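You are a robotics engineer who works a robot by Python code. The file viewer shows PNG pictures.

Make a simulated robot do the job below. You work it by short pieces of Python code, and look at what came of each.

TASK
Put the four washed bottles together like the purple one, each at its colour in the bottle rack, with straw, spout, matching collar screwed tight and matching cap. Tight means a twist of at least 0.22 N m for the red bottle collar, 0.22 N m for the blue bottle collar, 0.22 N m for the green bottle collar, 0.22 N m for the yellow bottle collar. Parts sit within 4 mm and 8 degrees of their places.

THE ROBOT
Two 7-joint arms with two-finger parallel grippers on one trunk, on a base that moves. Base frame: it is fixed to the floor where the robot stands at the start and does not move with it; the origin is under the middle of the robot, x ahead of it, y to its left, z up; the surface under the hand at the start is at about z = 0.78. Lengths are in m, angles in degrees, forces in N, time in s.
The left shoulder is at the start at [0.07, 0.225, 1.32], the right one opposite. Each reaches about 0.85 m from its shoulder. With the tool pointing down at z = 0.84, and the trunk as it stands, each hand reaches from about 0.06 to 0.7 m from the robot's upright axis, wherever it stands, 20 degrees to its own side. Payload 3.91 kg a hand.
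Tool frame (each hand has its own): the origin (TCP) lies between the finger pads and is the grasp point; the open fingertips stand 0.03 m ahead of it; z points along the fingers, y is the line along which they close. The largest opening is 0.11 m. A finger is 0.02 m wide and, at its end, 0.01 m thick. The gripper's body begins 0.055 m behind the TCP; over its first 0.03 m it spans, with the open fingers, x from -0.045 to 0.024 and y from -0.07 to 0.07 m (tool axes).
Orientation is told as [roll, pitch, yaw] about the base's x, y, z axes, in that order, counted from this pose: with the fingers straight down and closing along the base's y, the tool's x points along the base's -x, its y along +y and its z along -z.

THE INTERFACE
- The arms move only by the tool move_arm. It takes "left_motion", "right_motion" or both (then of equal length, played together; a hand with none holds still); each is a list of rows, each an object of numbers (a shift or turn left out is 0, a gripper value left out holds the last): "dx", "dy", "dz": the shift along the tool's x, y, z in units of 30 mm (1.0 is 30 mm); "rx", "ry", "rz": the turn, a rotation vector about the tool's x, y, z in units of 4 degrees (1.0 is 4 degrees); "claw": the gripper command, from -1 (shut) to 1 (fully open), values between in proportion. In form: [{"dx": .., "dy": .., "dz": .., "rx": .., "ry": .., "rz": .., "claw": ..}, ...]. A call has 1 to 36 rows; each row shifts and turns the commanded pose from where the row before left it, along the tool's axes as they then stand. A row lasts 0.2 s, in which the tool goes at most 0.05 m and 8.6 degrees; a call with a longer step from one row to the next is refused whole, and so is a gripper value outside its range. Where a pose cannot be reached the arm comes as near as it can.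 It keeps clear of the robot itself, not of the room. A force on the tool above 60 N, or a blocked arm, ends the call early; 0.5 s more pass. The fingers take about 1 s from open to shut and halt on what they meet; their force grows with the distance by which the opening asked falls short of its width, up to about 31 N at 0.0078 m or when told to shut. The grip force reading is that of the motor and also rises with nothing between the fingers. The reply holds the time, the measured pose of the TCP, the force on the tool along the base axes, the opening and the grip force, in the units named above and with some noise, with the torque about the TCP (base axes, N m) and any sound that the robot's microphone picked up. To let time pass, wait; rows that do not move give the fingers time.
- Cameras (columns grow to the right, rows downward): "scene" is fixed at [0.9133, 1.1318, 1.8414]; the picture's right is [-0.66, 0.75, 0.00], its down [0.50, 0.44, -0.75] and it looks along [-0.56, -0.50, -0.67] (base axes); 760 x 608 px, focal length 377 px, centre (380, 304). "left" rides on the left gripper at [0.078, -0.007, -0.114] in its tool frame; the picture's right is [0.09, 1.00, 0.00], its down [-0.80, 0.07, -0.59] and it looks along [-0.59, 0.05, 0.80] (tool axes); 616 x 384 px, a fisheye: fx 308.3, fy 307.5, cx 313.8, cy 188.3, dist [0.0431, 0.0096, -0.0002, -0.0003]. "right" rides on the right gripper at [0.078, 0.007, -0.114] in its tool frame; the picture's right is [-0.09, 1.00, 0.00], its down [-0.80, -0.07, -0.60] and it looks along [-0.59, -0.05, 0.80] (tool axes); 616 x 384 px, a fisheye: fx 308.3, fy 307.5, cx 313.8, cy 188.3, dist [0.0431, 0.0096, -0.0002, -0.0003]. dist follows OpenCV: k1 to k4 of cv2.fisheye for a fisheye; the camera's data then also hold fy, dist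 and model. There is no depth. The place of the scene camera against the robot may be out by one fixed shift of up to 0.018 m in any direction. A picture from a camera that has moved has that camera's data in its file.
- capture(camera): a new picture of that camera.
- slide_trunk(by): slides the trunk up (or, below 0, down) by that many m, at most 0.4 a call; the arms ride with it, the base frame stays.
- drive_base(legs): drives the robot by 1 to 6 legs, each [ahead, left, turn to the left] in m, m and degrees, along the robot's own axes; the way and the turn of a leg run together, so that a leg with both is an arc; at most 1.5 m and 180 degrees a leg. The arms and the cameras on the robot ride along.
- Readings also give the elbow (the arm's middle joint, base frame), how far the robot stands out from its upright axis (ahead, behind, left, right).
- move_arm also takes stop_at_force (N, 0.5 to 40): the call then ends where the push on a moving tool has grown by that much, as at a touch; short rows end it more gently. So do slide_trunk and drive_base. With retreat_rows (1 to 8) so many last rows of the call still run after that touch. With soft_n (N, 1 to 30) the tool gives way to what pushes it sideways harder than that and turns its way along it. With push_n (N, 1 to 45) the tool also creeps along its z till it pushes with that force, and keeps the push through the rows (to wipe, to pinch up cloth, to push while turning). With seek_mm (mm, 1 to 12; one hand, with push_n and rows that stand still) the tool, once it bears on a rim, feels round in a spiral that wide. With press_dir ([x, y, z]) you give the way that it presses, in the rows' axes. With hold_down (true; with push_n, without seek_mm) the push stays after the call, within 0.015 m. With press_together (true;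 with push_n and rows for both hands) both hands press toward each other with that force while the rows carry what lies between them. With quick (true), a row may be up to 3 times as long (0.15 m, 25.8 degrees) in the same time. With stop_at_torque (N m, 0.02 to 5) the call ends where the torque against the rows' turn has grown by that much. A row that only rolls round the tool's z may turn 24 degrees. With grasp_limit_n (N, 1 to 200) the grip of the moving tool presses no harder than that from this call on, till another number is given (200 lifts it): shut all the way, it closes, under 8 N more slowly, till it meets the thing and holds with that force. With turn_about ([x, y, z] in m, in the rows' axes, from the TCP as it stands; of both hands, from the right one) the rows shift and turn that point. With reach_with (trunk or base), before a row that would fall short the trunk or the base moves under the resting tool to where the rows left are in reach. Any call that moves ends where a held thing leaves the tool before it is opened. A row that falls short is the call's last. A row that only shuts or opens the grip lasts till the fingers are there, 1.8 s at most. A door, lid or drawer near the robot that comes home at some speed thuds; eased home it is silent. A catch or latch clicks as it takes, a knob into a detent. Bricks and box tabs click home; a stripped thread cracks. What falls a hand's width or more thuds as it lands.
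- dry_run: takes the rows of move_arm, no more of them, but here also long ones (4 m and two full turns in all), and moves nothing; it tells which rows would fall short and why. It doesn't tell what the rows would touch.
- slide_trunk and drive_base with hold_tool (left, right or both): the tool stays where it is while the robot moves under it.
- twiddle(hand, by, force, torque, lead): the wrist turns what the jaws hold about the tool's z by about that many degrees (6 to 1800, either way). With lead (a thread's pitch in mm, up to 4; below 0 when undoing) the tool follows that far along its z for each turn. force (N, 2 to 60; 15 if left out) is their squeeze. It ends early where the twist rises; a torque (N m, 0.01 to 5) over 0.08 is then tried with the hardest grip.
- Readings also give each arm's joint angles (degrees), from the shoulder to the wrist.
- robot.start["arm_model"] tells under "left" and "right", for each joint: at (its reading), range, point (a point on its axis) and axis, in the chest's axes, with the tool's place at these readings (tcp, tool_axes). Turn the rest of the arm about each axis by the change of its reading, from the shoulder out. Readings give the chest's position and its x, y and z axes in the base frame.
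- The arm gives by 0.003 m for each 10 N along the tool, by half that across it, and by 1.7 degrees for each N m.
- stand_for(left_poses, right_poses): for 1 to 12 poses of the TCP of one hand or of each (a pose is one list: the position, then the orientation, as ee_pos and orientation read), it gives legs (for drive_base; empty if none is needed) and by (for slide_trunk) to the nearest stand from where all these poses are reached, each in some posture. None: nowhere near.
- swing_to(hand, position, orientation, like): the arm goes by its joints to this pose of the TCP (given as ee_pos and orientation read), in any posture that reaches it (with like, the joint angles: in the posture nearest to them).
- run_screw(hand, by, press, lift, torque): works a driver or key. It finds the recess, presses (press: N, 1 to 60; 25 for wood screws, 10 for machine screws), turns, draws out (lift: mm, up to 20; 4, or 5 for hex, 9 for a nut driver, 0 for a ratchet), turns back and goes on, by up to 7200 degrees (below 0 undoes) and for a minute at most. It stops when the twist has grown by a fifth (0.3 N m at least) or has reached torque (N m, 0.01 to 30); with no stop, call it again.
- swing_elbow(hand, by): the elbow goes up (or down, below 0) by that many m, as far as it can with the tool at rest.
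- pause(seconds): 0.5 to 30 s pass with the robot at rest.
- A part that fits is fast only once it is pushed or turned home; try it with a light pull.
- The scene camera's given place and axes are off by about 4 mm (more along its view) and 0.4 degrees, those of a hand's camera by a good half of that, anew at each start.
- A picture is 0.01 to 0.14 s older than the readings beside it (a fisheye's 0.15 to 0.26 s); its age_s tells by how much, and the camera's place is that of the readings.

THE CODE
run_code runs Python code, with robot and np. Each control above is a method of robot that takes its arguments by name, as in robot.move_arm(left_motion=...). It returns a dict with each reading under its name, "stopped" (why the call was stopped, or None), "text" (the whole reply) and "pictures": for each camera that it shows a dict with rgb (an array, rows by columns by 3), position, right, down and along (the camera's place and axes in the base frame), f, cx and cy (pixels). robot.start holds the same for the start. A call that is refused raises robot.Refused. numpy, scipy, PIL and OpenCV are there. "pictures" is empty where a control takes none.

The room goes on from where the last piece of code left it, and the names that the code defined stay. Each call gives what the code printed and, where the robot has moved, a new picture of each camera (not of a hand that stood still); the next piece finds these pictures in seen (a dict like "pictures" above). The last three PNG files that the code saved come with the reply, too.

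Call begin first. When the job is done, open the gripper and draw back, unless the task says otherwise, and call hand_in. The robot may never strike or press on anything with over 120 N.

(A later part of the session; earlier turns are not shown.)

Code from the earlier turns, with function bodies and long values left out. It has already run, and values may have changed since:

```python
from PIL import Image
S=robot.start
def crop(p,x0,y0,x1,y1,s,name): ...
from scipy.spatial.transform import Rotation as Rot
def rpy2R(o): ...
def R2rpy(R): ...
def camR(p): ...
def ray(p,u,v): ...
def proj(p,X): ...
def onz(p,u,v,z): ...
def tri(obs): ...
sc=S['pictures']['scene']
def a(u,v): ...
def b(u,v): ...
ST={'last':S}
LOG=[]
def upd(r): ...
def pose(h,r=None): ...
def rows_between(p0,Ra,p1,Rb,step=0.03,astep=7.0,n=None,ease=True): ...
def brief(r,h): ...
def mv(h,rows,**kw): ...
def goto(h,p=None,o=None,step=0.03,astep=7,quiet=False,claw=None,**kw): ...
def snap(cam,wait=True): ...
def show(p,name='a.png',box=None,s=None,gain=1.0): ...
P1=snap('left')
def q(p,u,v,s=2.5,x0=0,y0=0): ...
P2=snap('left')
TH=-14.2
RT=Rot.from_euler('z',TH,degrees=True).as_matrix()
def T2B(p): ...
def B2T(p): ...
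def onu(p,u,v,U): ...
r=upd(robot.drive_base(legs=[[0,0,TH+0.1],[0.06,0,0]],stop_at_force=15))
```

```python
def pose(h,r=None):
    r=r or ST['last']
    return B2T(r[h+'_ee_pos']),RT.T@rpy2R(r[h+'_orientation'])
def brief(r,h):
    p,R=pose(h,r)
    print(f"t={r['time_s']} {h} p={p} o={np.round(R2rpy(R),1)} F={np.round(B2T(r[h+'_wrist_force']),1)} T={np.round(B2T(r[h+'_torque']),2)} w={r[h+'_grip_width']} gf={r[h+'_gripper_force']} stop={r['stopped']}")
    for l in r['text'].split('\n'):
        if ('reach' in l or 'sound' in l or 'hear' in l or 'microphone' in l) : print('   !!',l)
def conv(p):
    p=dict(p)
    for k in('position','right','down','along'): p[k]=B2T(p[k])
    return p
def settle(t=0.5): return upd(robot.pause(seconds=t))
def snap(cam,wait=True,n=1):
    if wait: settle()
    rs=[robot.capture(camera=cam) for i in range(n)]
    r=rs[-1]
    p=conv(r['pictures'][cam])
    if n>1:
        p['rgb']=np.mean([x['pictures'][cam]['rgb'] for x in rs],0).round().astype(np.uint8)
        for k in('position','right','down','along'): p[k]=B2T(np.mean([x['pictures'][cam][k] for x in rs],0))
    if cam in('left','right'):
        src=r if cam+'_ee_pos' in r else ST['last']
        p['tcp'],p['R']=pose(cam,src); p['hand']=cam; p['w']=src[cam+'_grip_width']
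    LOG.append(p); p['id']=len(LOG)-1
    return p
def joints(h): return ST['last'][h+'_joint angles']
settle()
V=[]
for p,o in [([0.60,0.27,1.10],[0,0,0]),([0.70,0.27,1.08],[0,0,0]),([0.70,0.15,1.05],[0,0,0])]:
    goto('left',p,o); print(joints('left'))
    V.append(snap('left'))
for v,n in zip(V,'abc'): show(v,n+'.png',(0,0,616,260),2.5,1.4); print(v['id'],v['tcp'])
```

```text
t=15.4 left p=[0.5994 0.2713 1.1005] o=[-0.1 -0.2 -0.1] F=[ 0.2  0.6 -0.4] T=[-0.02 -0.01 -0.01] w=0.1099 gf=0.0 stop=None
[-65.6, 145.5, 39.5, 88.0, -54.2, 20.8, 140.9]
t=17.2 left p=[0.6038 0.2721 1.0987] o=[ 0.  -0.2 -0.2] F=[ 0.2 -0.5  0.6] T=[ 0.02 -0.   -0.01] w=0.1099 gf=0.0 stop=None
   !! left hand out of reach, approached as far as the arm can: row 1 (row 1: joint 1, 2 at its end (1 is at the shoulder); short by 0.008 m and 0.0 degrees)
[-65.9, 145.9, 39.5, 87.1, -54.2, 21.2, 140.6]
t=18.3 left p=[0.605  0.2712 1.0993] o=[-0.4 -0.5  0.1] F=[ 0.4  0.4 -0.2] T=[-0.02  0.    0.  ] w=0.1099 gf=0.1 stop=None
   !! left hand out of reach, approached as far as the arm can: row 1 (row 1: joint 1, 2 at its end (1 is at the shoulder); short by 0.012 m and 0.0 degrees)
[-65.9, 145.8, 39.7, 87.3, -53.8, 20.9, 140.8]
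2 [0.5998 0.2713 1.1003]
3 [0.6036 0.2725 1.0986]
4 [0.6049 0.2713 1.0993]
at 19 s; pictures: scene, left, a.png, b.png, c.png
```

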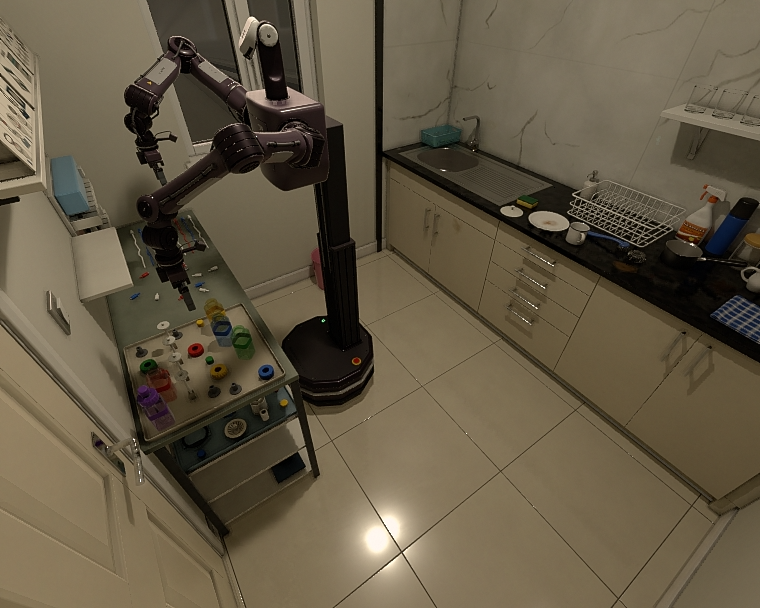

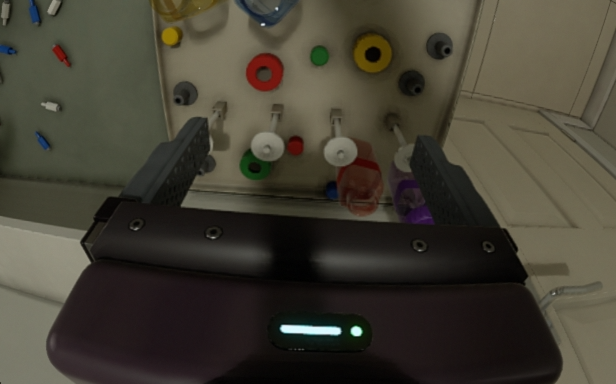

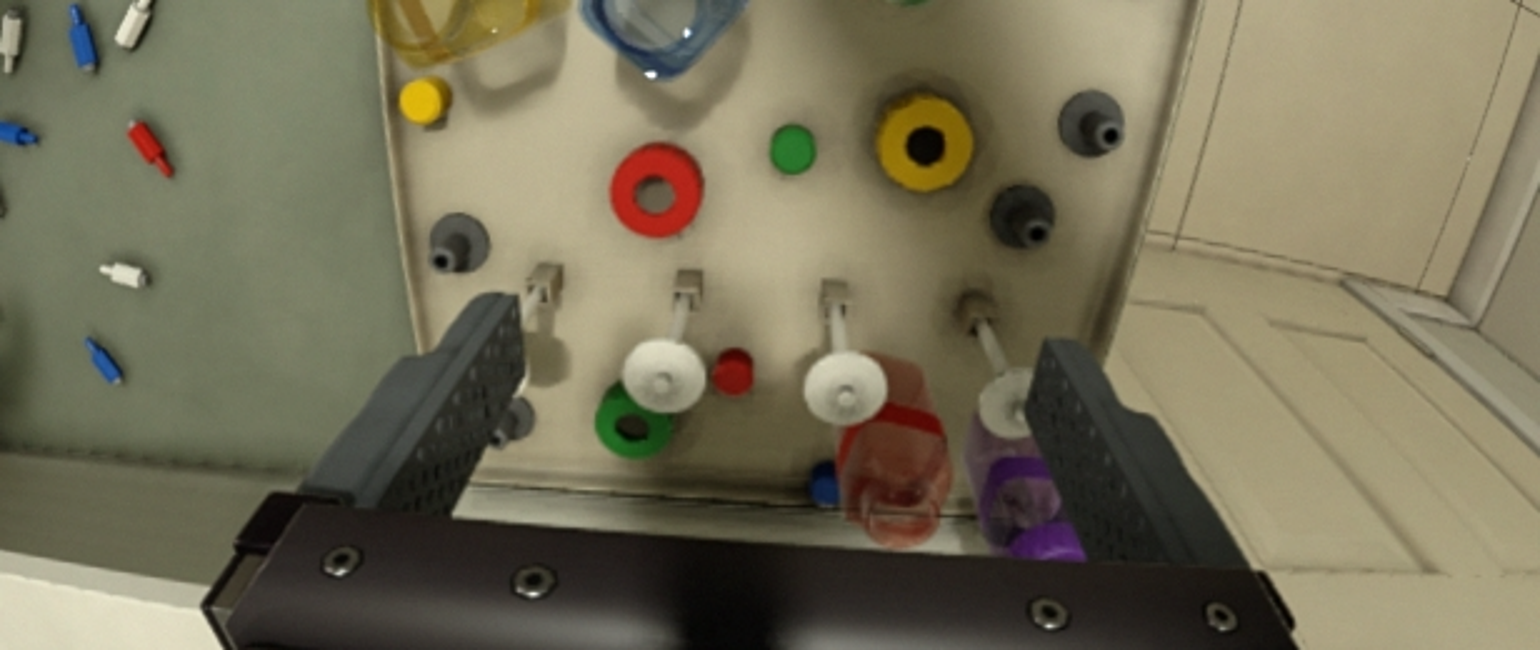

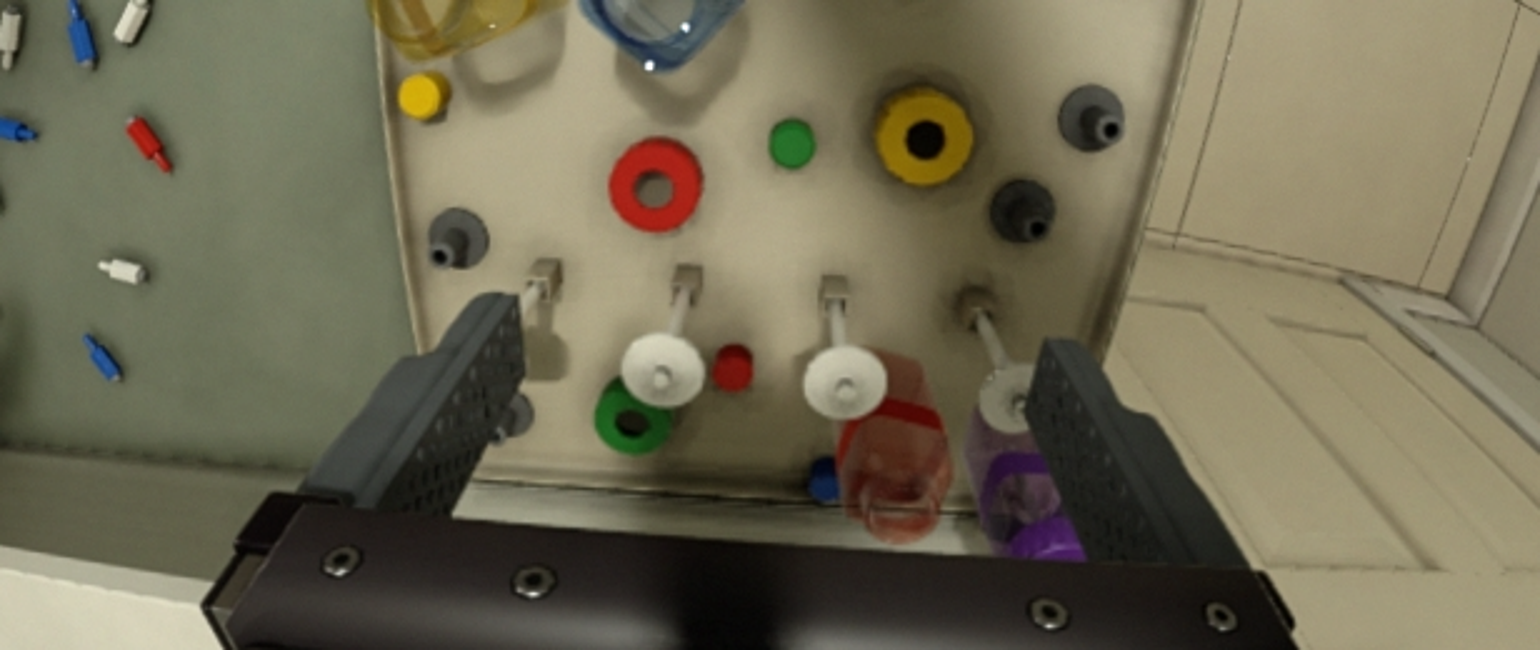

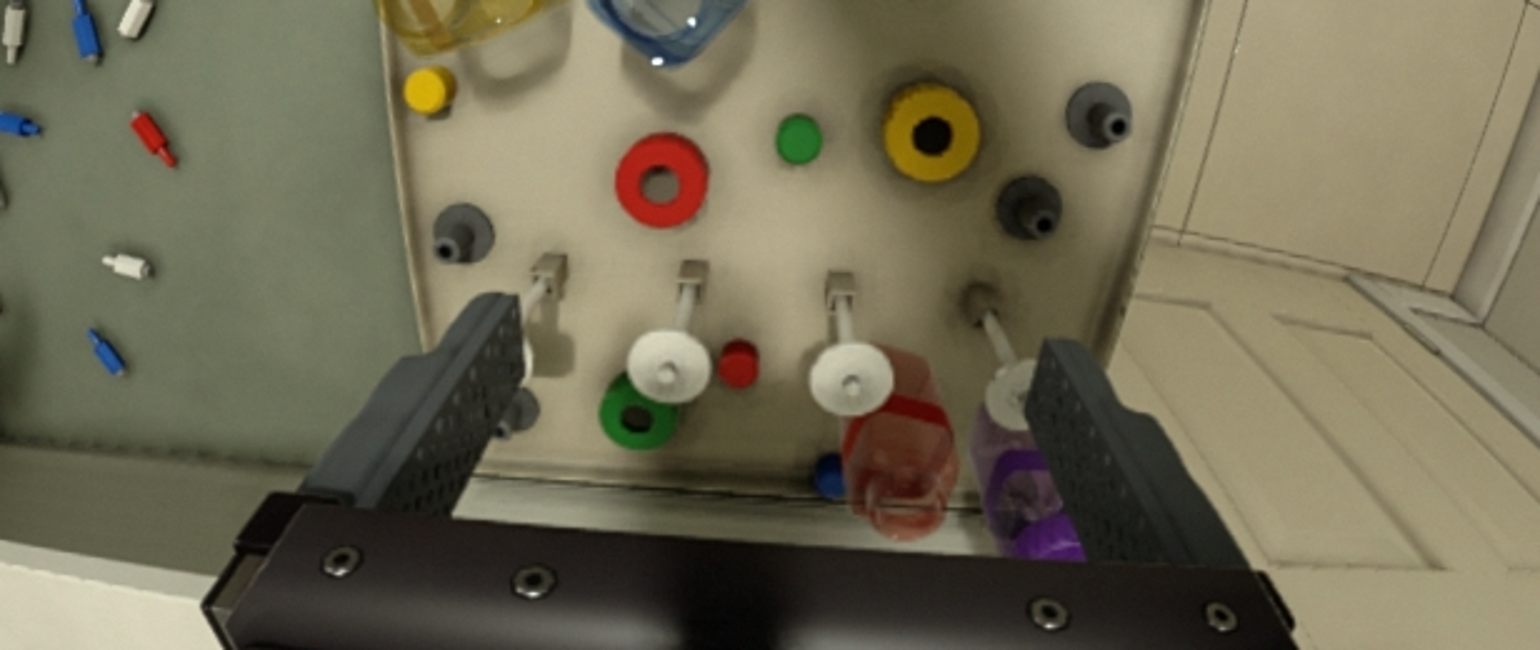

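```python
from scipy.optimize import least_squares
AM=S['arm_model']
def fk_chest(h,qd,pts=False):
    m=AM[h]; R=np.eye(3);t=np.zeros(3);P=[]
    for i in range(7):
        a=np.array(m['axis'][i]);a=a/np.linalg.norm(a);c=np.array(m['point'][i])
        P.append(R@c+t)
        Ri=Rot.from_rotvec(a*np.radians(qd[i]-m['at'][i])).as_matrix()
        t=t+R@(c-Ri@c);R=R@Ri
    A=np.array(m['tool_axes']).T
    if pts: return R@np.array(m['tcp'])+t,R@A,np.array(P)
    return R@np.array(m['tcp'])+t,R@A
def chest(r=None):
    r=r or ST['last']; return B2T(r['chest position']),RT.T@np.array(r['chest axes']).T
def fk(h,qd,ch=None,pts=False):
    c,C=ch or chest(); o=fk_chest(h,qd,pts)
    return (c+C@o[0],C@o[1])+((c+o[2]@C.T,) if pts else ())
for h in('left','right'):
    p,R=fk(h,joints(h)); print(p,R2rpy(R),pose(h)[0],R2rpy(pose(h)[1]))
def ik(h,p,R,q0,ch=None,wq=0.0005,mid=0.0,marg=2):
    rg=np.array(AM[h]['range']); q0=np.clip(q0,rg[:,0]+marg+.01,rg[:,1]-marg-.01)
    def f(qq):
        a,B=fk(h,qq,ch)
        return np.r_[(a-p)*100,Rot.from_matrix(R.T@B).as_rotvec()*20,(qq-q0)*wq,mid*((qq-rg.mean(1))/(np.diff(rg,axis=1)[:,0]/2))**3]
    s=least_squares(f,q0,bounds=(rg[:,0]+marg,rg[:,1]-marg))
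    return s.x,np.linalg.norm(s.fun[:6])
rng=np.random.default_rng(0)
print(chest())
for tgt in ([0.75,0.3,0.92],[0.85,0.3,0.82],[0.7,0.27,1.08],[0.55,0.2,0.92]):
    print(tgt); sols=[]
    for i in range(14):
        rg=np.array(AM['left']['range']); q0=rng.uniform(rg[:,0],rg[:,1])
        x,e=ik('left',np.array(tgt),rpy2R([0,0,0]),q0,wq=0,mid=0.05)
        if not any(np.abs(x-y).max()<8 for y in sols):
            sols.append(x)
            if e<3: print('  ',x.round(0),round(e,3),fk('left',x,pts=True)[2][3])
```

```text
[0.6019 0.2699 1.1017] [-0.3302 -0.7704 -0.193 ] [0.6049 0.2713 1.0993] [-0.4 -0.5  0.1]
[ 0.5161 -0.2495  1.248 ] [-0.0336 -0.0527  0.2607] [ 0.5187 -0.2495  1.2481] [-0.2  0.1  0.3]
(array([0.067 , 0.0002, 1.4178]), array([[ 1.    , -0.0053,  0.0044],
       [ 0.0053,  1.    , -0.    ],
       [-0.0044,  0.0001,  1.    ]]))
[0.75, 0.3, 0.92]
   [ 59.   6.   3.   7.  -0. -62.  -7.] 2.635 [0.3972 0.257  1.2819]
[0.85, 0.3, 0.82]
[0.7, 0.27, 1.08]
   [  92.   19. -121.   41.  -71.   24.  115.] 0.0 [0.4202 0.3072 1.4178]
   [  43.    4.   -3.   60.   20. -103.  -20.] 0.0 [0.3489 0.2438 1.2117]
   [  83.    6.  116.    4.   82.   25. -103.] 0.835 [0.4243 0.2729 1.3721]
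[0.55, 0.2, 0.92]
   [ 64.  35. -95.  74. -65. -15. 127.] 0.0 [0.3625 0.3797 1.3048]
   [ 10.  -0.   2.  81. -34. -91.  31.] 0.0 [0.2012 0.2256 1.1258]
at 19 s; pictures: none, as the robot has not moved
```

```python
def rotax(a,t):
    K=np.array([[0,-a[2],a[1]],[a[2],0,-a[0]],[-a[1],a[0],0]]); return np.eye(3)+np.sin(t)*K+(1-np.cos(t))*K@K
AMc={h:dict(ax=np.array(AM[h]['axis'])/np.linalg.norm(AM[h]['axis'],axis=1)[:,None],pt=np.array(AM[h]['point']),at=np.array(AM[h]['at']),rg=np.array(AM[h]['range']),tcp=np.array(AM[h]['tcp']),A=Rot.from_matrix(np.array(AM[h]['tool_axes']).T).as_matrix()) for h in AM}
def fkj(h,qd,ch):
    m=AMc[h];t,R=ch[0].copy(),ch[1].copy();P=[];Ax=[]
    for i in range(7):
        c=m['pt'][i];P.append(R@c+t);Ax.append(R@m['ax'][i])
        Ri=rotax(m['ax'][i],np.radians(qd[i]-m['at'][i])); t=t+R@(c-Ri@c);R=R@Ri
    p=R@m['tcp']+t;P=np.array(P);Ax=np.array(Ax)
    J=np.r_[np.cross(Ax,p-P).T,Ax.T]*np.pi/180
    return p,R@m['A'],J,P
def ik(h,p,R,q0,ch=None,wq=0.0,mid=0.05,marg=2):
    ch=ch or chest(); rg=AMc[h]['rg']; q0=np.clip(np.array(q0,float),rg[:,0]+marg+.01,rg[:,1]-marg-.01)
    c=rg.mean(1);hw=np.diff(rg,axis=1)[:,0]/2;W=np.r_[[100]*3,[20]*3]
    def f(qq):
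        a,B,J,P=fkj(h,qq,ch)
        return np.r_[W*np.r_[a-p,Rot.from_matrix(B@R.T).as_rotvec()],(qq-q0)*wq,mid*((qq-c)/hw)**3]
    def jac(qq):
        a,B,J,P=fkj(h,qq,ch)
        return np.r_[W[:,None]*J,np.eye(7)*wq,np.diag(mid*3*((qq-c)/hw)**2/hw)]
    s=least_squares(f,q0,jac,bounds=(rg[:,0]+marg,rg[:,1]-marg),max_nfev=60)
    return s.x,np.linalg.norm(s.fun[:6])
def iks(h,p,R,ch=None,n=16,tol=0.1):
    sols=[];rg=AMc[h]['rg']
    for i in range(n):
        x,e=ik(h,np.array(p,float),R,rng.uniform(rg[:,0],rg[:,1]),ch)
        if e<tol and not any(np.abs(x-y).max()<25 for y in sols): sols.append(x)
    return sols
for cz in (1.1,1.2,1.3):
  ch=(np.array([0.085,0,cz]),np.eye(3))
  for tgt in ([0.85,0.3,0.82],[0.8,0.3,0.92],[0.8,0.3,1.0],[0.7,0.25,1.05],[0.55,0.25,0.92],[0.55,0.25,1.08],[0.48,0.3,0.82]):
    print(cz,tgt)
    for x in iks('left',tgt,rpy2R([0,0,0]),ch): print('     ',x.round(0),fkj('left',x,ch)[3][3])
```

```text
1.1 [0.85, 0.3, 0.82]
1.1 [0.8, 0.3, 0.92]
      [  78.    7.    3.   23.   -5. -102.   -2.] [0.4457 0.2607 1.0578]
1.1 [0.8, 0.3, 1.0]
      [  90.    7.    0.   13.   -1. -104.   -6.] [0.4481 0.2591 1.1232]
1.1 [0.7, 0.25, 1.05]
1.1 [0.55, 0.25, 0.92]
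      [ 131.   46. -129.  106.  -75.   24.  144.] [0.3247 0.427  1.2376]
1.1 [0.55, 0.25, 1.08]
1.1 [0.48, 0.3, 0.82]
      [-41. 127.  25. 121. -57.  12. 145.] [0.2876 0.4583 1.2297]
      [ 114.   67. -122.  118.  -77.    4.  140.] [0.2774 0.4927 1.1456]
1.2 [0.85, 0.3, 0.82]
1.2 [0.8, 0.3, 0.92]
      [ 75.   6.   2.  13.  -1. -88.  -6.] [0.4433 0.2586 1.1427]
1.2 [0.8, 0.3, 1.0]
      [  76.    7.    3.   23.   -5. -100.   -2.] [0.4442 0.2607 1.1488]
1.2 [0.7, 0.25, 1.05]
      [ 121.   18. -138.   59.  -74.   44.  125.] [0.4056 0.3047 1.3375]
1.2 [0.55, 0.25, 0.92]
      [ 111.   49. -122.  104.  -72.   10.  143.] [0.3499 0.4386 1.2677]
      [-55. 139.  39. 107. -58.  17. 149.] [0.3518 0.4117 1.3214]
1.2 [0.55, 0.25, 1.08]
      [ 142.   42. -133.  105.  -76.   34.  143.] [0.3057 0.412  1.3763]
      [-33. 142.  39. 106. -69.  38. 145.] [0.2966 0.3981 1.3974]
1.2 [0.48, 0.3, 0.82]
      [  85.   66. -107.  110.  -70.   -9.  133.] [0.2903 0.4895 1.1827]
      [  -6.    7.    5.  115.   20. -112.  -23.] [0.1419 0.2616 0.9024]
      [-61. 131.  25. 113. -45.   3. 144.] [0.3359 0.445  1.285 ]
1.3 [0.85, 0.3, 0.82]
1.3 [0.8, 0.3, 0.92]
1.3 [0.8, 0.3, 1.0]
1.3 [0.7, 0.25, 1.05]
      [ 108.  -18.  128.   60.   70.   31. -132.] [0.4308 0.1487 1.3783]
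      [ 107.   23. -126.   59.  -73.   28.  125.] [0.4233 0.3282 1.3717]
1.3 [0.55, 0.25, 0.92]
      [  94.   47. -118.   97.  -65.   -0.  139.] [0.3666 0.4327 1.3057]
      [   7.    6.   -4.  103.   19. -111.  -15.] [0.2079 0.2552 1.0072]
1.3 [0.55, 0.25, 1.08]
      [-47. 139.  39. 108. -63.  24. 148.] [0.3308 0.4123 1.4502]
      [ 124.   47. -126.  106.  -74.   18.  145.] [0.336  0.4334 1.4105]
1.3 [0.48, 0.3, 0.82]
      [ -7.   3.   3. 101.  35. -95. -38.] [0.1357 0.2395 1.0007]
      [  65.   60. -100.   97.  -60.  -16.  124.] [0.301  0.4734 1.2264]
      [ -7.  -3.  17. 102. -14. -95.  -3.] [0.1322 0.2123 1.0007]
      [ 31.  56. -54.  95. -74. -30. 114.] [0.2533 0.4647 1.1528]
at 19 s; pictures: none, as the robot has not moved
```

```python
scT=conv(sc)
for uv in [(255,305),(300,287),(380,252),(225,545),(245,600),(500,342),(720,515)]: print('floor',uv,onz(scT,*uv,0))
print('bin',onz(scT,323,288,0))
rp2=snap('right')
for uv in [(248,67),(204,77),(164,88),(128,97),(250,90),(130,118),(22,43),(85,200)]: print(onz(rp2,*uv,0.79),onz(rp2,*uv,0.83))
for tgt,o in (([0.52,-0.42,1.05],[0,0,0]),([0.55,-0.45,1.0],[0,0,0])):
    print(tgt)
    print(ik('right',np.array(tgt),rpy2R(o),joints('right'),wq=0.0005))
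    for x in iks('right',tgt,rpy2R(o)): print('     ',x.round(0),fkj('right',x,chest())[3][3])
```

```text
floor (255, 305) [ 0.2106 -0.8889 -0.    ]
floor (300, 287) [-0.1514 -0.8945  0.    ]
floor (380, 252) [-0.9326 -0.944   0.    ]
floor (225, 545) [0.866  0.5226 0.    ]
floor (245, 600) [0.8594 0.7542 0.    ]
floor (500, 342) [-0.9943  0.372   0.    ]
floor (720, 515) [-1.0163  1.6595  0.    ]
bin [-0.2926 -0.7837  0.    ]
[ 0.5713 -0.3768  0.79  ] [ 0.5623 -0.3673  0.83  ]
[ 0.5784 -0.4669  0.79  ] [ 0.5689 -0.4511  0.83  ]
[ 0.5866 -0.5582  0.79  ] [ 0.5765 -0.536   0.83  ]
[ 0.5905 -0.65    0.79  ] [ 0.5801 -0.6214  0.83  ]
[ 0.6172 -0.3807  0.79  ] [ 0.6049 -0.371   0.83  ]
[ 0.6383 -0.6637  0.79  ] [ 0.6246 -0.6342  0.83  ]
[ 0.4015 -0.901   0.79  ] [ 0.4044 -0.8548  0.83  ]
[ 0.8512 -0.9295  0.79  ] [ 0.8226 -0.8813  0.83  ]
[0.52, -0.42, 1.05]
(array([-57.5337, 126.8698,  18.8979,  94.1546, -44.9385,  15.8086, 125.7331]), np.float64(0.00020002268714600606))
      [  88.   69. -107.   89.  -71.   -0.  111.] [ 0.2611 -0.4974  1.4076]
      [  95.  -12.  117.   91.   64.    5. -168.] [ 0.4296 -0.1767  1.4358]
      [  11.    9.   22.   97.   12. -111.  -34.] [ 0.2073 -0.2802  1.1315]
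[0.55, -0.45, 1.0]
(array([-64.    , 144.7298,  -1.8387,  85.298 , -13.3936,  24.2489, 141.2764]), np.float64(1.1222761886010626))
      [  86.   -4.  116.   73.   64.    4. -160.] [ 0.4327 -0.22    1.3884]
      [  16.   11.   23.   82.   16. -101.  -40.] [ 0.2344 -0.2871  1.1413]
      [  78.   62. -102.   72.  -66.    1.  102.] [ 0.2895 -0.4795  1.379 ]
at 19 s; pictures: scene
```

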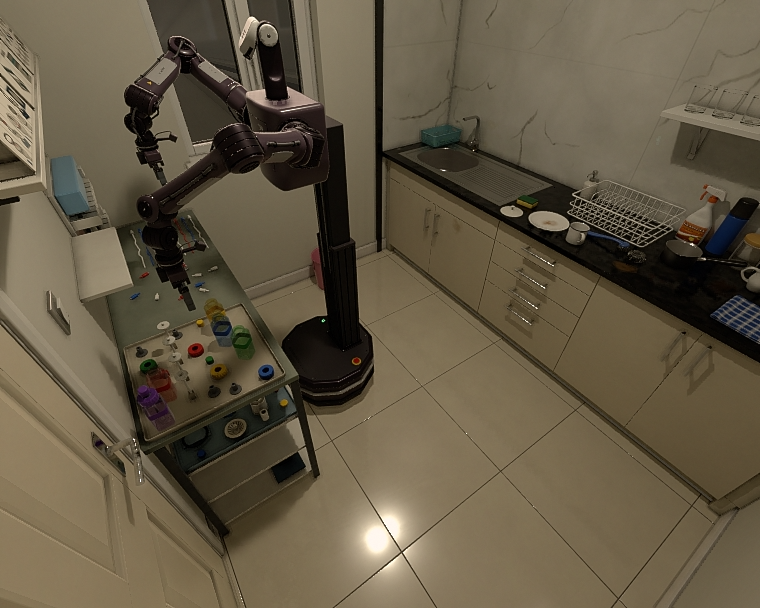

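```python
ch=(np.array([0,0,0.]),np.eye(3))
for nm,q0 in (('B',[30,8,10,70,10,-90,-20]),('A',[80,62,-102,80,-68,0,105])):
  print(nm,'rows dz (tcp - chest), cols forward distance from base axis')
  for dz in (-0.2,-0.25,-0.3,-0.35,-0.4,-0.45,-0.5,-0.55,-0.6,-0.65):
    s=f'{dz:6.2f} '
    for d in (0.4,0.45,0.5,0.55,0.6,0.65,0.7,0.73):
        x,e=ik('right',np.array([d,-0.25,dz]),rpy2R([0,0,0]),q0,ch,wq=0.0005)
        s+=(f'{d:.2f}:({x[3]:3.0f},{x[4]:3.0f},{x[5]:4.0f}) ' if e<0.1 else ' '*9+'--'+' '*9)
    print(s)
```

```text
B rows dz (tcp - chest), cols forward distance from base axis
 -0.20          --                  --                  --                  --                  --                  --         0.70:( 39,  9,-107)          --         
 -0.25          --                  --                  --                  --                  --         0.65:( 61, 11,-112) 0.70:( 37,  9,-102)          --         
 -0.30          --                  --                  --                  --         0.60:( 76, 12,-113) 0.65:( 58, 12,-106) 0.70:( 32,  8, -95)          --         
 -0.35          --                  --                  --         0.55:( 86, 14,-110) 0.60:( 72, 13,-106) 0.65:( 54, 12, -99) 0.70:( 23,  4, -86)          --         
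 -0.40 0.40:(114, 18,-108) 0.45:(104, 17,-108) 0.50:( 93, 16,-106) 0.55:( 81, 15,-103) 0.60:( 66, 13, -99) 0.65:( 46, 10, -91)          --                  --         
 -0.45 0.40:(107, 20,-100) 0.45:( 98, 18,-100) 0.50:( 87, 16, -98) 0.55:( 74, 14, -95) 0.60:( 58, 11, -91) 0.65:( 36,  7, -82)          --                  --         
 -0.50 0.40:(100, 18, -92) 0.45:( 90, 16, -92) 0.50:( 79, 13, -90) 0.55:( 66, 11, -87) 0.60:( 48,  8, -82) 0.65:(  7,  0, -65)          --                  --         
 -0.55 0.40:( 90, 27, -83) 0.45:( 81,  9, -83) 0.50:( 70,  8, -82) 0.55:( 55,  6, -78) 0.60:( 32,  5, -71)          --                  --                  --         
 -0.60 0.40:( 81,  3, -75) 0.45:( 71,  4, -75) 0.50:( 58,  4, -73) 0.55:( 39,  4, -68)          --                  --                  --                  --         
 -0.65 0.40:( 68, -0, -67) 0.45:( 57,  1, -66) 0.50:( 40,  3, -62)          --                  --                  --                  --                  --         
A rows dz (tcp - chest), cols forward distance from base axis
 -0.20 0.40:(121,-81,  17) 0.45:(109,-79,  18) 0.50:( 97,-78,  20) 0.55:( 82,-78,  24) 0.60:( 64,-78,  29) 0.65:( 40,-76,  44)          --                  --         
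 -0.25 0.40:(120,-79,   8) 0.45:(109,-77,  11) 0.50:( 96,-76,  14) 0.55:( 81,-76,  17) 0.60:( 64,-76,  22) 0.65:( 38,-75,  36)          --                  --         
 -0.30 0.40:(118,-76,   1) 0.45:(106,-75,   4) 0.50:( 94,-74,   7) 0.55:( 79,-74,  11) 0.60:( 61,-74,  17) 0.65:( 34,-74,  30)          --                  --         
 -0.35 0.40:(114,-73,  -6) 0.45:(103,-72,  -2) 0.50:( 90,-72,   2) 0.55:( 75,-72,   6) 0.60:( 57,-72,  12) 0.65:( 28,-69,  31)          --                  --         
 -0.40 0.40:(109,-70, -12) 0.45:( 97,-69,  -8) 0.50:( 85,-69,  -3) 0.55:( 70,-69,   1) 0.60:( 50,-70,   8) 0.65:( 25,-58,  39)          --                  --         
 -0.45 0.40:(102,-65, -17) 0.45:( 91,-66, -12) 0.50:( 78,-66,  -7) 0.55:( 63,-67,  -2) 0.60:( 40,-67,   6)          --                  --                  --         
 -0.50 0.40:( 94,-60, -20) 0.45:( 83,-62, -15) 0.50:( 70,-62, -10) 0.55:( 53,-63,  -4) 0.60:( 26,-61,  14)          --                  --                  --         
 -0.55 0.40:( 86,-55, -21) 0.45:( 74,-57, -16) 0.50:( 60,-57, -10) 0.55:( 39,-59,  -4) 0.60:( 12,-40,  40)          --                  --                  --         
 -0.60 0.40:( 75,-50, -21) 0.45:( 63,-51, -14) 0.50:( 47,-52,  -7) 0.55:( 20,-48,  17)          --                  --                  --                  --         
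 -0.65 0.40:( 63,-44, -18) 0.45:( 49,-45, -10) 0.50:( 23,-47,   1)          --                  --                  --                  --                  --
at 19 s; pictures: none, as the robot has not moved
```

```python
def base(r=None):
    r=r or ST['last']; x,y,hd=r['robot x, y, heading']; p=B2T([x,y,0]); return np.array([p[0],p[1],hd-TH])
def drive(u,v,hd,**kw):
    b=base(); d=np.array([u-b[0],v-b[1]]); legs=[]
    def loc(d,h):
        c,s=np.cos(np.radians(h)),np.sin(np.radians(h)); return [float(c*d[0]+s*d[1]),float(-s*d[0]+c*d[1])]
    dh=float(hd-b[2]); order=kw.pop('turn_first',False)
    if order and abs(dh)>1: legs.append([0,0,dh])
    if np.linalg.norm(d)>0.004: legs.append(loc(d,hd if (order and abs(dh)>1) else b[2])+[0])
    if not order and abs(dh)>1: legs.append([0,0,dh])
    if not legs: return ST['last']
    r=upd(robot.drive_base(legs=legs,**kw)); print('base',base(),'stop',r['stopped'],'t',r['time_s']); return r
def swing(h,p,o,like=None):
    R=rpy2R(o) if np.ndim(o)==1 else o
    kw=dict(hand=h,position=[float(x) for x in T2B(p)],orientation=[float(x) for x in R2rpy(RT@R)])
    if like is not None: kw['like']=[float(x) for x in like]
    r=upd(robot.swing_to(**kw)); brief(r,h); print(joints(h)); return r
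for uv in [(47,190),(38,60),(0,197)]:
    for U in (0.65,0.7,0.75,0.8,0.9): print(uv,onu(scT,*uv,U))
goto('left',[0.42,0.36,1.15],[0,0,0]); print(joints('left'))
drive(-0.2,0.0,0)
settle()
tg=np.array([0.25,-0.28,1.17])
goto('right',tg,[0,0,0]); print(joints('right'))
x,e=ik('right',tg,rpy2R([0,0,0]),[100,55,-115,100,-74,5,125],wq=0.0005);print(x,e)
try: swing('right',tg,[0,0,0],x)
except robot.Refused as ex: print(ex)
```

```text
(47, 190) [0.65   0.5229 1.5064]
(47, 190) [0.7    0.4051 1.4629]
(47, 190) [0.75   0.2872 1.4194]
(47, 190) [0.8    0.1694 1.3759]
(47, 190) [ 0.9    -0.0662  1.2889]
(38, 60) [0.65   0.2178 1.6847]
(38, 60) [0.7    0.0603 1.6644]
(38, 60) [ 0.75   -0.0971  1.644 ]
(38, 60) [ 0.8    -0.2546  1.6237]
(38, 60) [ 0.9    -0.5695  1.583 ]
(0, 197) [0.65   0.6794 1.5627]
(0, 197) [0.7    0.5819 1.5266]
(0, 197) [0.75   0.4844 1.4904]
(0, 197) [0.8    0.3869 1.4542]
(0, 197) [0.9    0.1919 1.3818]
t=21.6 left p=[0.4213 0.3602 1.1509] o=[ 0.  -0.2 -0.2] F=[ 0.7 -0.1  0.1] T=[-0.02 -0.   -0.05] w=0.1099 gf=0.0 stop=None
[-26.7, 106.9, 17.9, 124.2, -73.3, 6.8, 131.2]
base [-0.1964 -0.0051  0.5   ] stop None t 24.0
t=26.3 right p=[ 0.2504 -0.2814  1.1693] o=[-0.1  0.3 -0. ] F=[ 0.4 -0.2 -0.4] T=[0.02 0.03 0.  ] w=0.1101 gf=0.1 stop=None
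[-45.1, 131.7, 34.1, 113.3, -61.5, 18.4, 145.9]
[ 117.4852   56.5269 -121.9125  110.0701  -77.0259   10.9536  141.1542] 0.00016321118272790425
t=32.2 right p=[ 0.2501 -0.28    1.1702] o=[0.  0.  0.1] F=[0.1 0.8 0. ] T=[-0.01  0.01  0.  ] w=0.1101 gf=0.0 stop=None
[115.8, 58.2, -119.4, 111.1, -78.4, 9.7, 140.9]
at 32 s; pictures: scene, right, left
```

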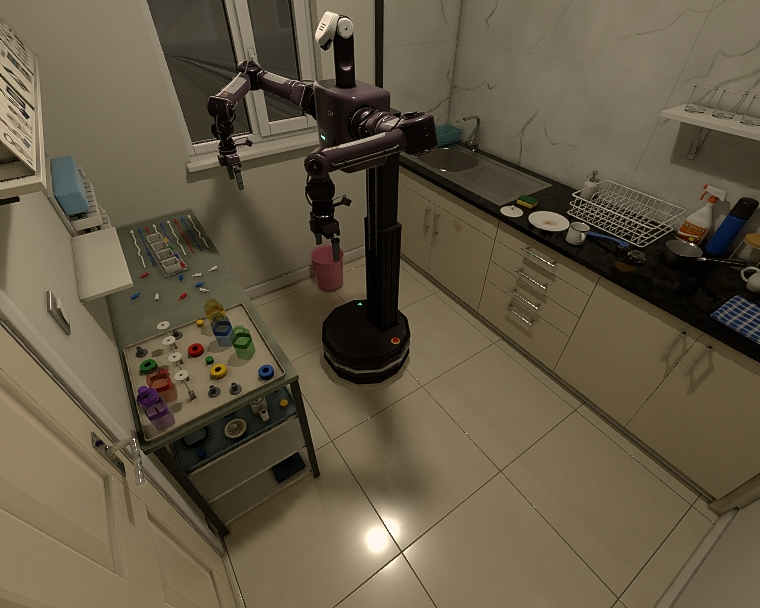

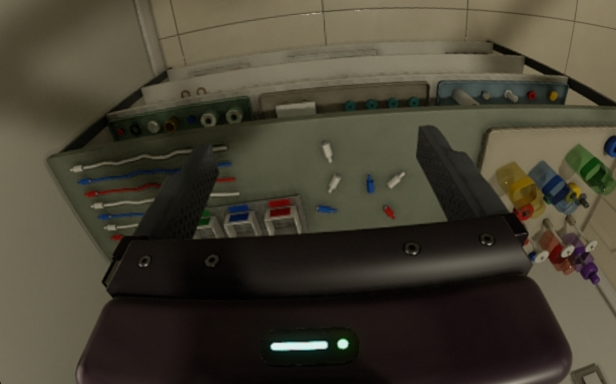

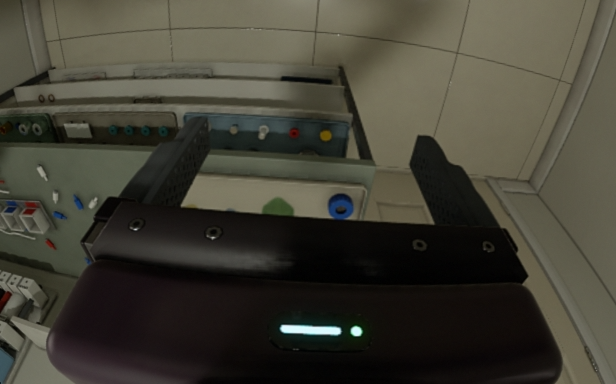

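```python
goto('left',[0.30,0.36,1.15],[0,-80,0]); print(joints('left'))
W1=snap('left')
goto('left',[0.30,0.15,1.30],[0,-80,0]); print(joints('left'))
W2=snap('left')
for v,n in zip((W1,W2),'abc'): show(v,n+'.png',(0,0,616,260),2.5,1.6); print(v['id'],v['tcp'])
```

```text
t=35.2 left p=[0.2977 0.3593 1.1492] o=[  1.  -80.2  -0.6] F=[-0.   0.2 -0.7] T=[ 0.02 -0.01  0.01] w=0.1099 gf=0.1 stop=None
[-31.8, 29.0, 14.3, 121.2, -3.2, -11.9, 32.3]
t=38.6 left p=[0.3002 0.1496 1.3019] o=[  0.3 -80.2  -0.6] F=[0.  0.  0.7] T=[ 0.07  0.03 -0.01] w=0.1099 gf=0.1 stop=None
[-5.8, 6.5, -29.4, 139.9, 42.5, -45.7, -24.8]
6 [0.2979 0.3592 1.1491]
7 [0.3014 0.1501 1.3016]
at 39 s; pictures: scene, left, a.png, b.png
```

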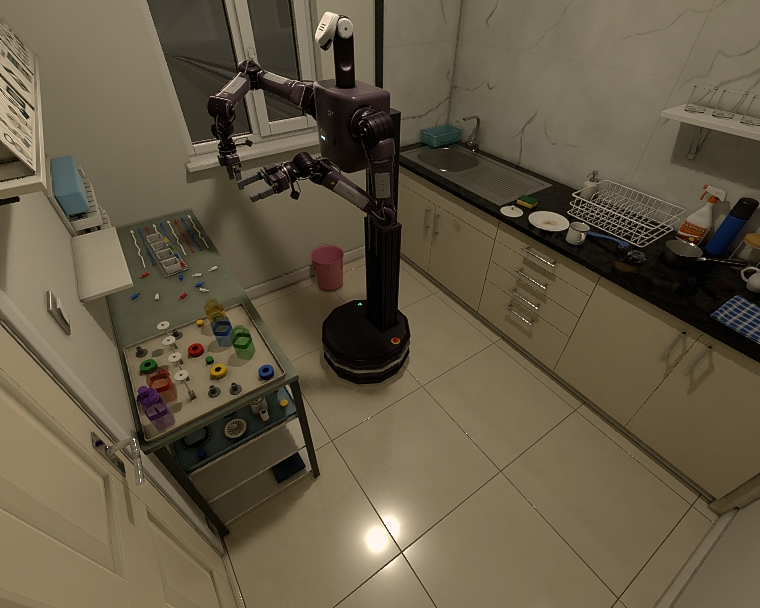

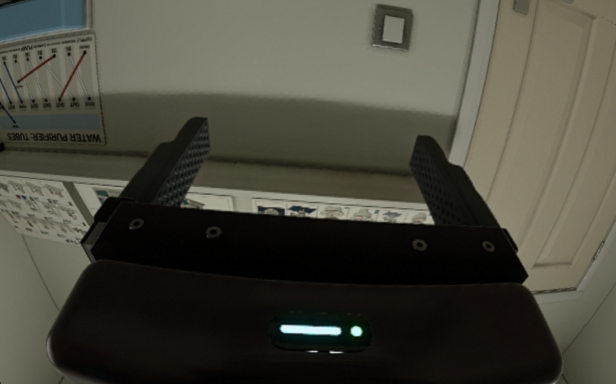

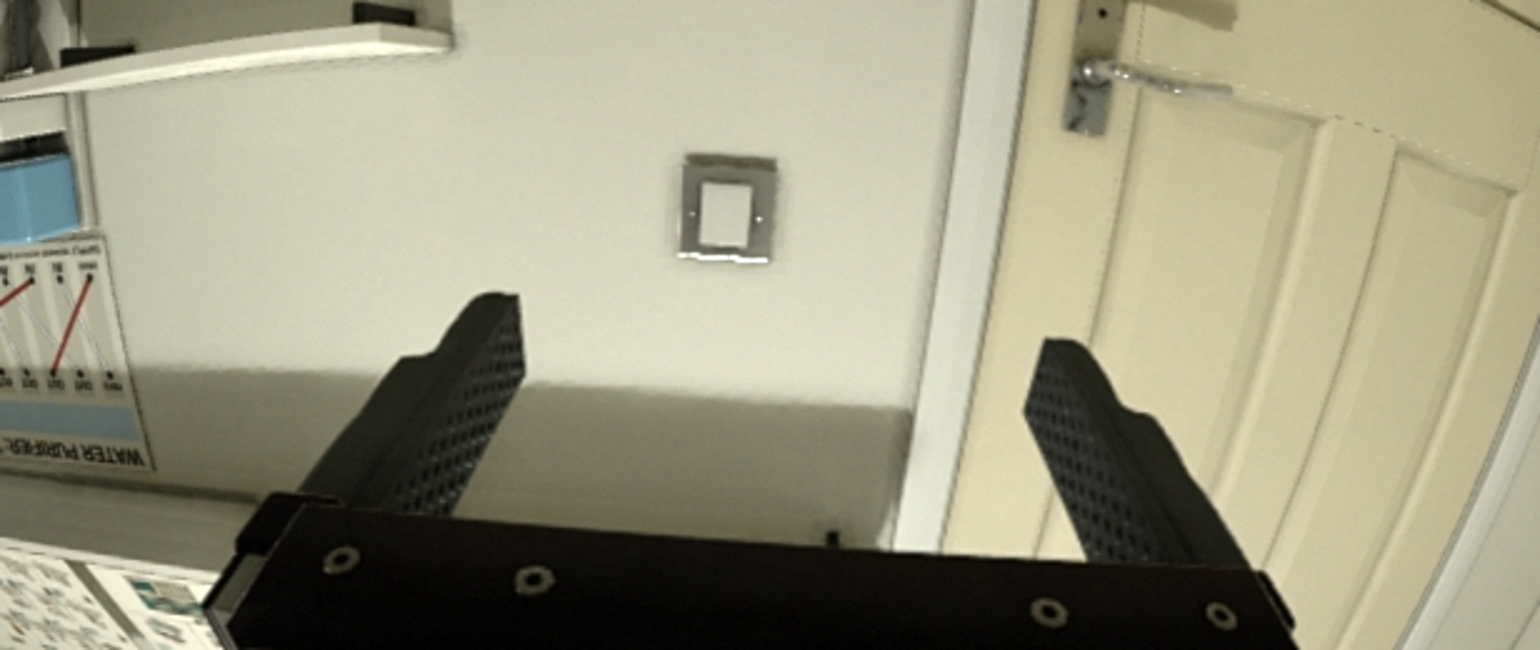

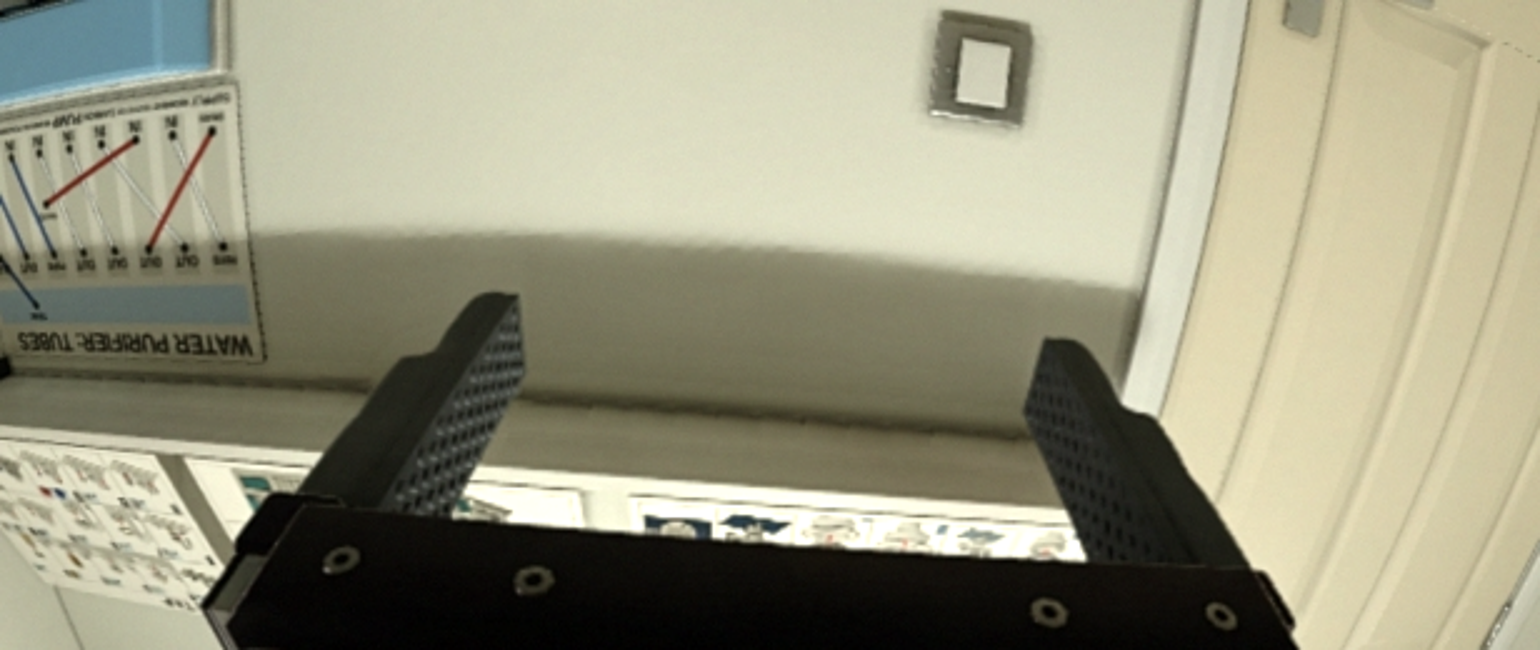

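```python
print(tri([q(W1,727,213),q(W2,983,73)]))
print(tri([q(W1,153,469),q(W2,265,360)]))
for uv in [(700,410),(700,478)]: print([onu(*q(W2,*uv),U) for U in (0.7,0.75,0.9)])
goto('left',[0.45,0.20,1.58],[0,-85,0]); print(joints('left'))
W3=snap('left',n=3)
show(W3,'a.png',(0,0,616,260),2.5,1.0)
Image.open('a.png').rotate(180).save('a.png')
```

```text
(array([0.8744, 0.3218, 1.1874]), [array([-0.2, -0.4]), array([0.2, 0.4])])
(array([ 0.8898, -0.4   ,  1.5079]), [array([0., 0.]), array([-0., -0.])])
[array([0.7   , 0.2828, 1.4785]), array([0.75  , 0.2917, 1.4993]), array([0.9   , 0.3183, 1.5616])]
[array([0.7   , 0.2853, 1.5403]), array([0.75  , 0.2944, 1.5665]), array([0.9   , 0.3217, 1.6452])]
t=42.0 left p=[0.4502 0.2023 1.5787] o=[ -1.5 -84.7   1.2] F=[0.9 0.8 0.3] T=[-0.01  0.01  0.  ] w=0.1099 gf=0.1 stop=None
[56.1, -6.5, -6.1, 106.3, 33.4, -75.5, -30.3]
at 42 s; pictures: scene, left, a.png
```

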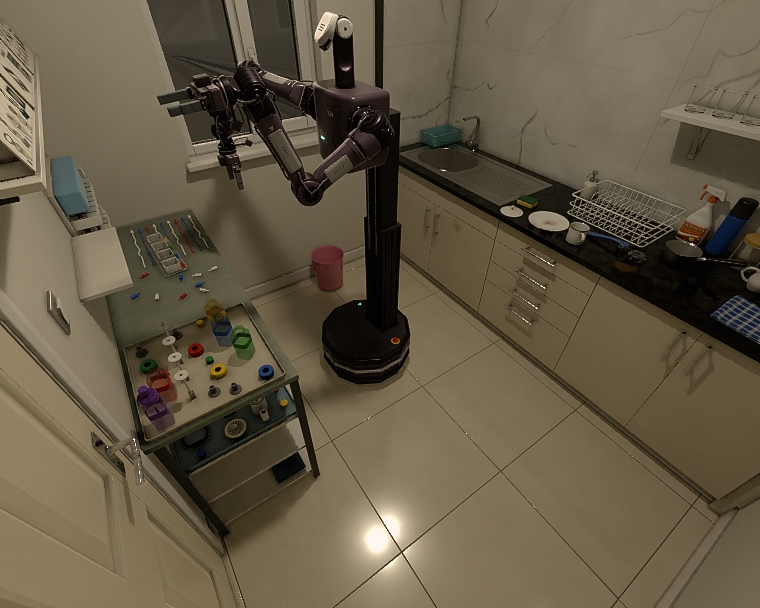

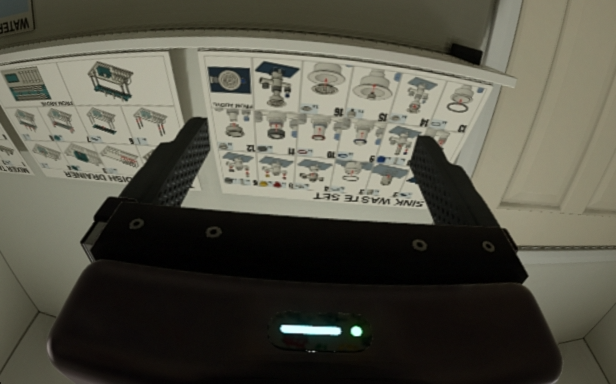

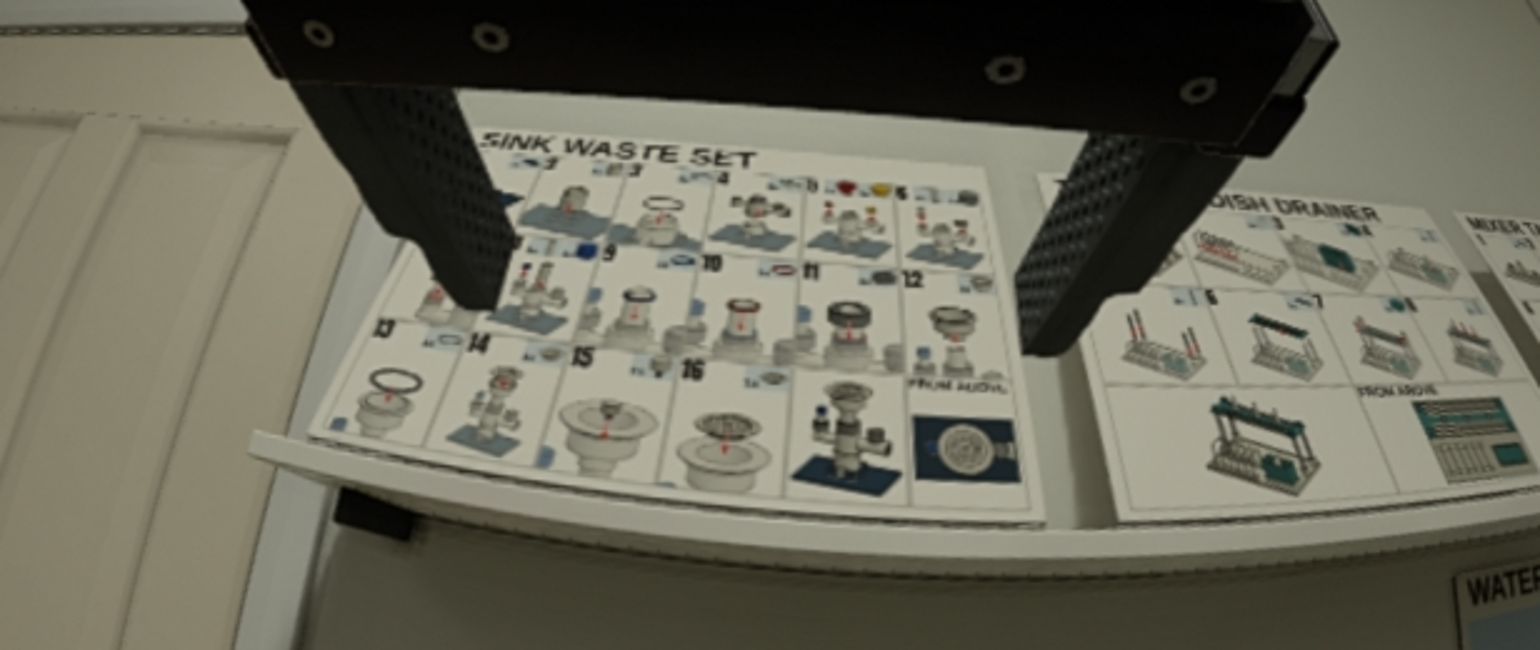

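```python
goto('left',[0.17,0.30,1.15],[0,-60,0]); print(joints('left'),B2T(ST['last']['left_elbow']))
drive(-0.2,0.45,0)
drive(0.075,0.45,20)
settle()
print(pose('right')[0],R2rpy(pose('right')[1]),pose('left')[0])
print(ST['last']['text'])
```

```text
t=49.1 left p=[0.2768 0.2629 1.3099] o=[ -0.4 -69.3   0.5] F=[ 0.5  0.5 -0.5] T=[0.01 0.04 0.  ] w=0.1099 gf=0.0 stop=None
   !! left hand out of reach, approached as far as the arm can: row 12 (row 12: joint 4, 5 at its end (1 is at the shoulder); short by 0.008 m and 0.0 degrees)
[8.3, 0.8, 29.8, 144.3, -84.0, -63.1, 68.5] [-0.0689  0.2391  1.1256]
base [-0.1994  0.457   0.5   ] stop None t 51.9
base [ 0.074   0.4518 20.1   ] stop None t 55.8
[0.5895 0.3383 1.1691] [ 0.1  0.  19.7] [0.4319 0.8603 1.3108]
time_s: 56.3
left_ee_pos: [0.6297, 0.7281, 1.3108]
left_orientation: [-0.5, -69.3, 5.9]
left_wrist_force: [0.8, 0.0, 0.1]
left_mean force: [-0.13, -0.07, -0.3]
left_torque: [0.03, 0.0, 0.01]
left_grip_width: 0.1099
left_gripper_force: 0.0
left_joint angles: [8.3, 0.8, 29.8, 144.3, -84.0, -63.1, 68.5]
left_elbow: [0.2852, 0.6701, 1.1266]
right_ee_pos: [0.6545, 0.1834, 1.1691]
right_orientation: [0.1, 0.0, 5.5]
right_wrist_force: [-0.1, 0.0, 0.9]
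right_mean force: [-0.13, 0.06, -0.39]
right_torque: [0.03, 0.01, 0.0]
right_grip_width: 0.1101
right_gripper_force: 0.1
right_joint angles: [116.6, 58.0, -120.3, 111.0, -78.1, 10.0, 140.9]
right_elbow: [0.4612, -0.0262, 1.4864]
trunk travel left (down, up): [-0.915, 0.025]
robot x, y, heading: [0.1826, 0.4198, 5.9]
stands out: [0.509, 0.265, 0.386, 0.549]
chest position: [0.1874, 0.4173, 1.4202]
chest axes: [[0.9946, 0.1038, -0.0032], [-0.1038, 0.9946, 0.0007], [0.0033, -0.0003, 1.0]]
at 56 s; pictures: scene, right, left
```

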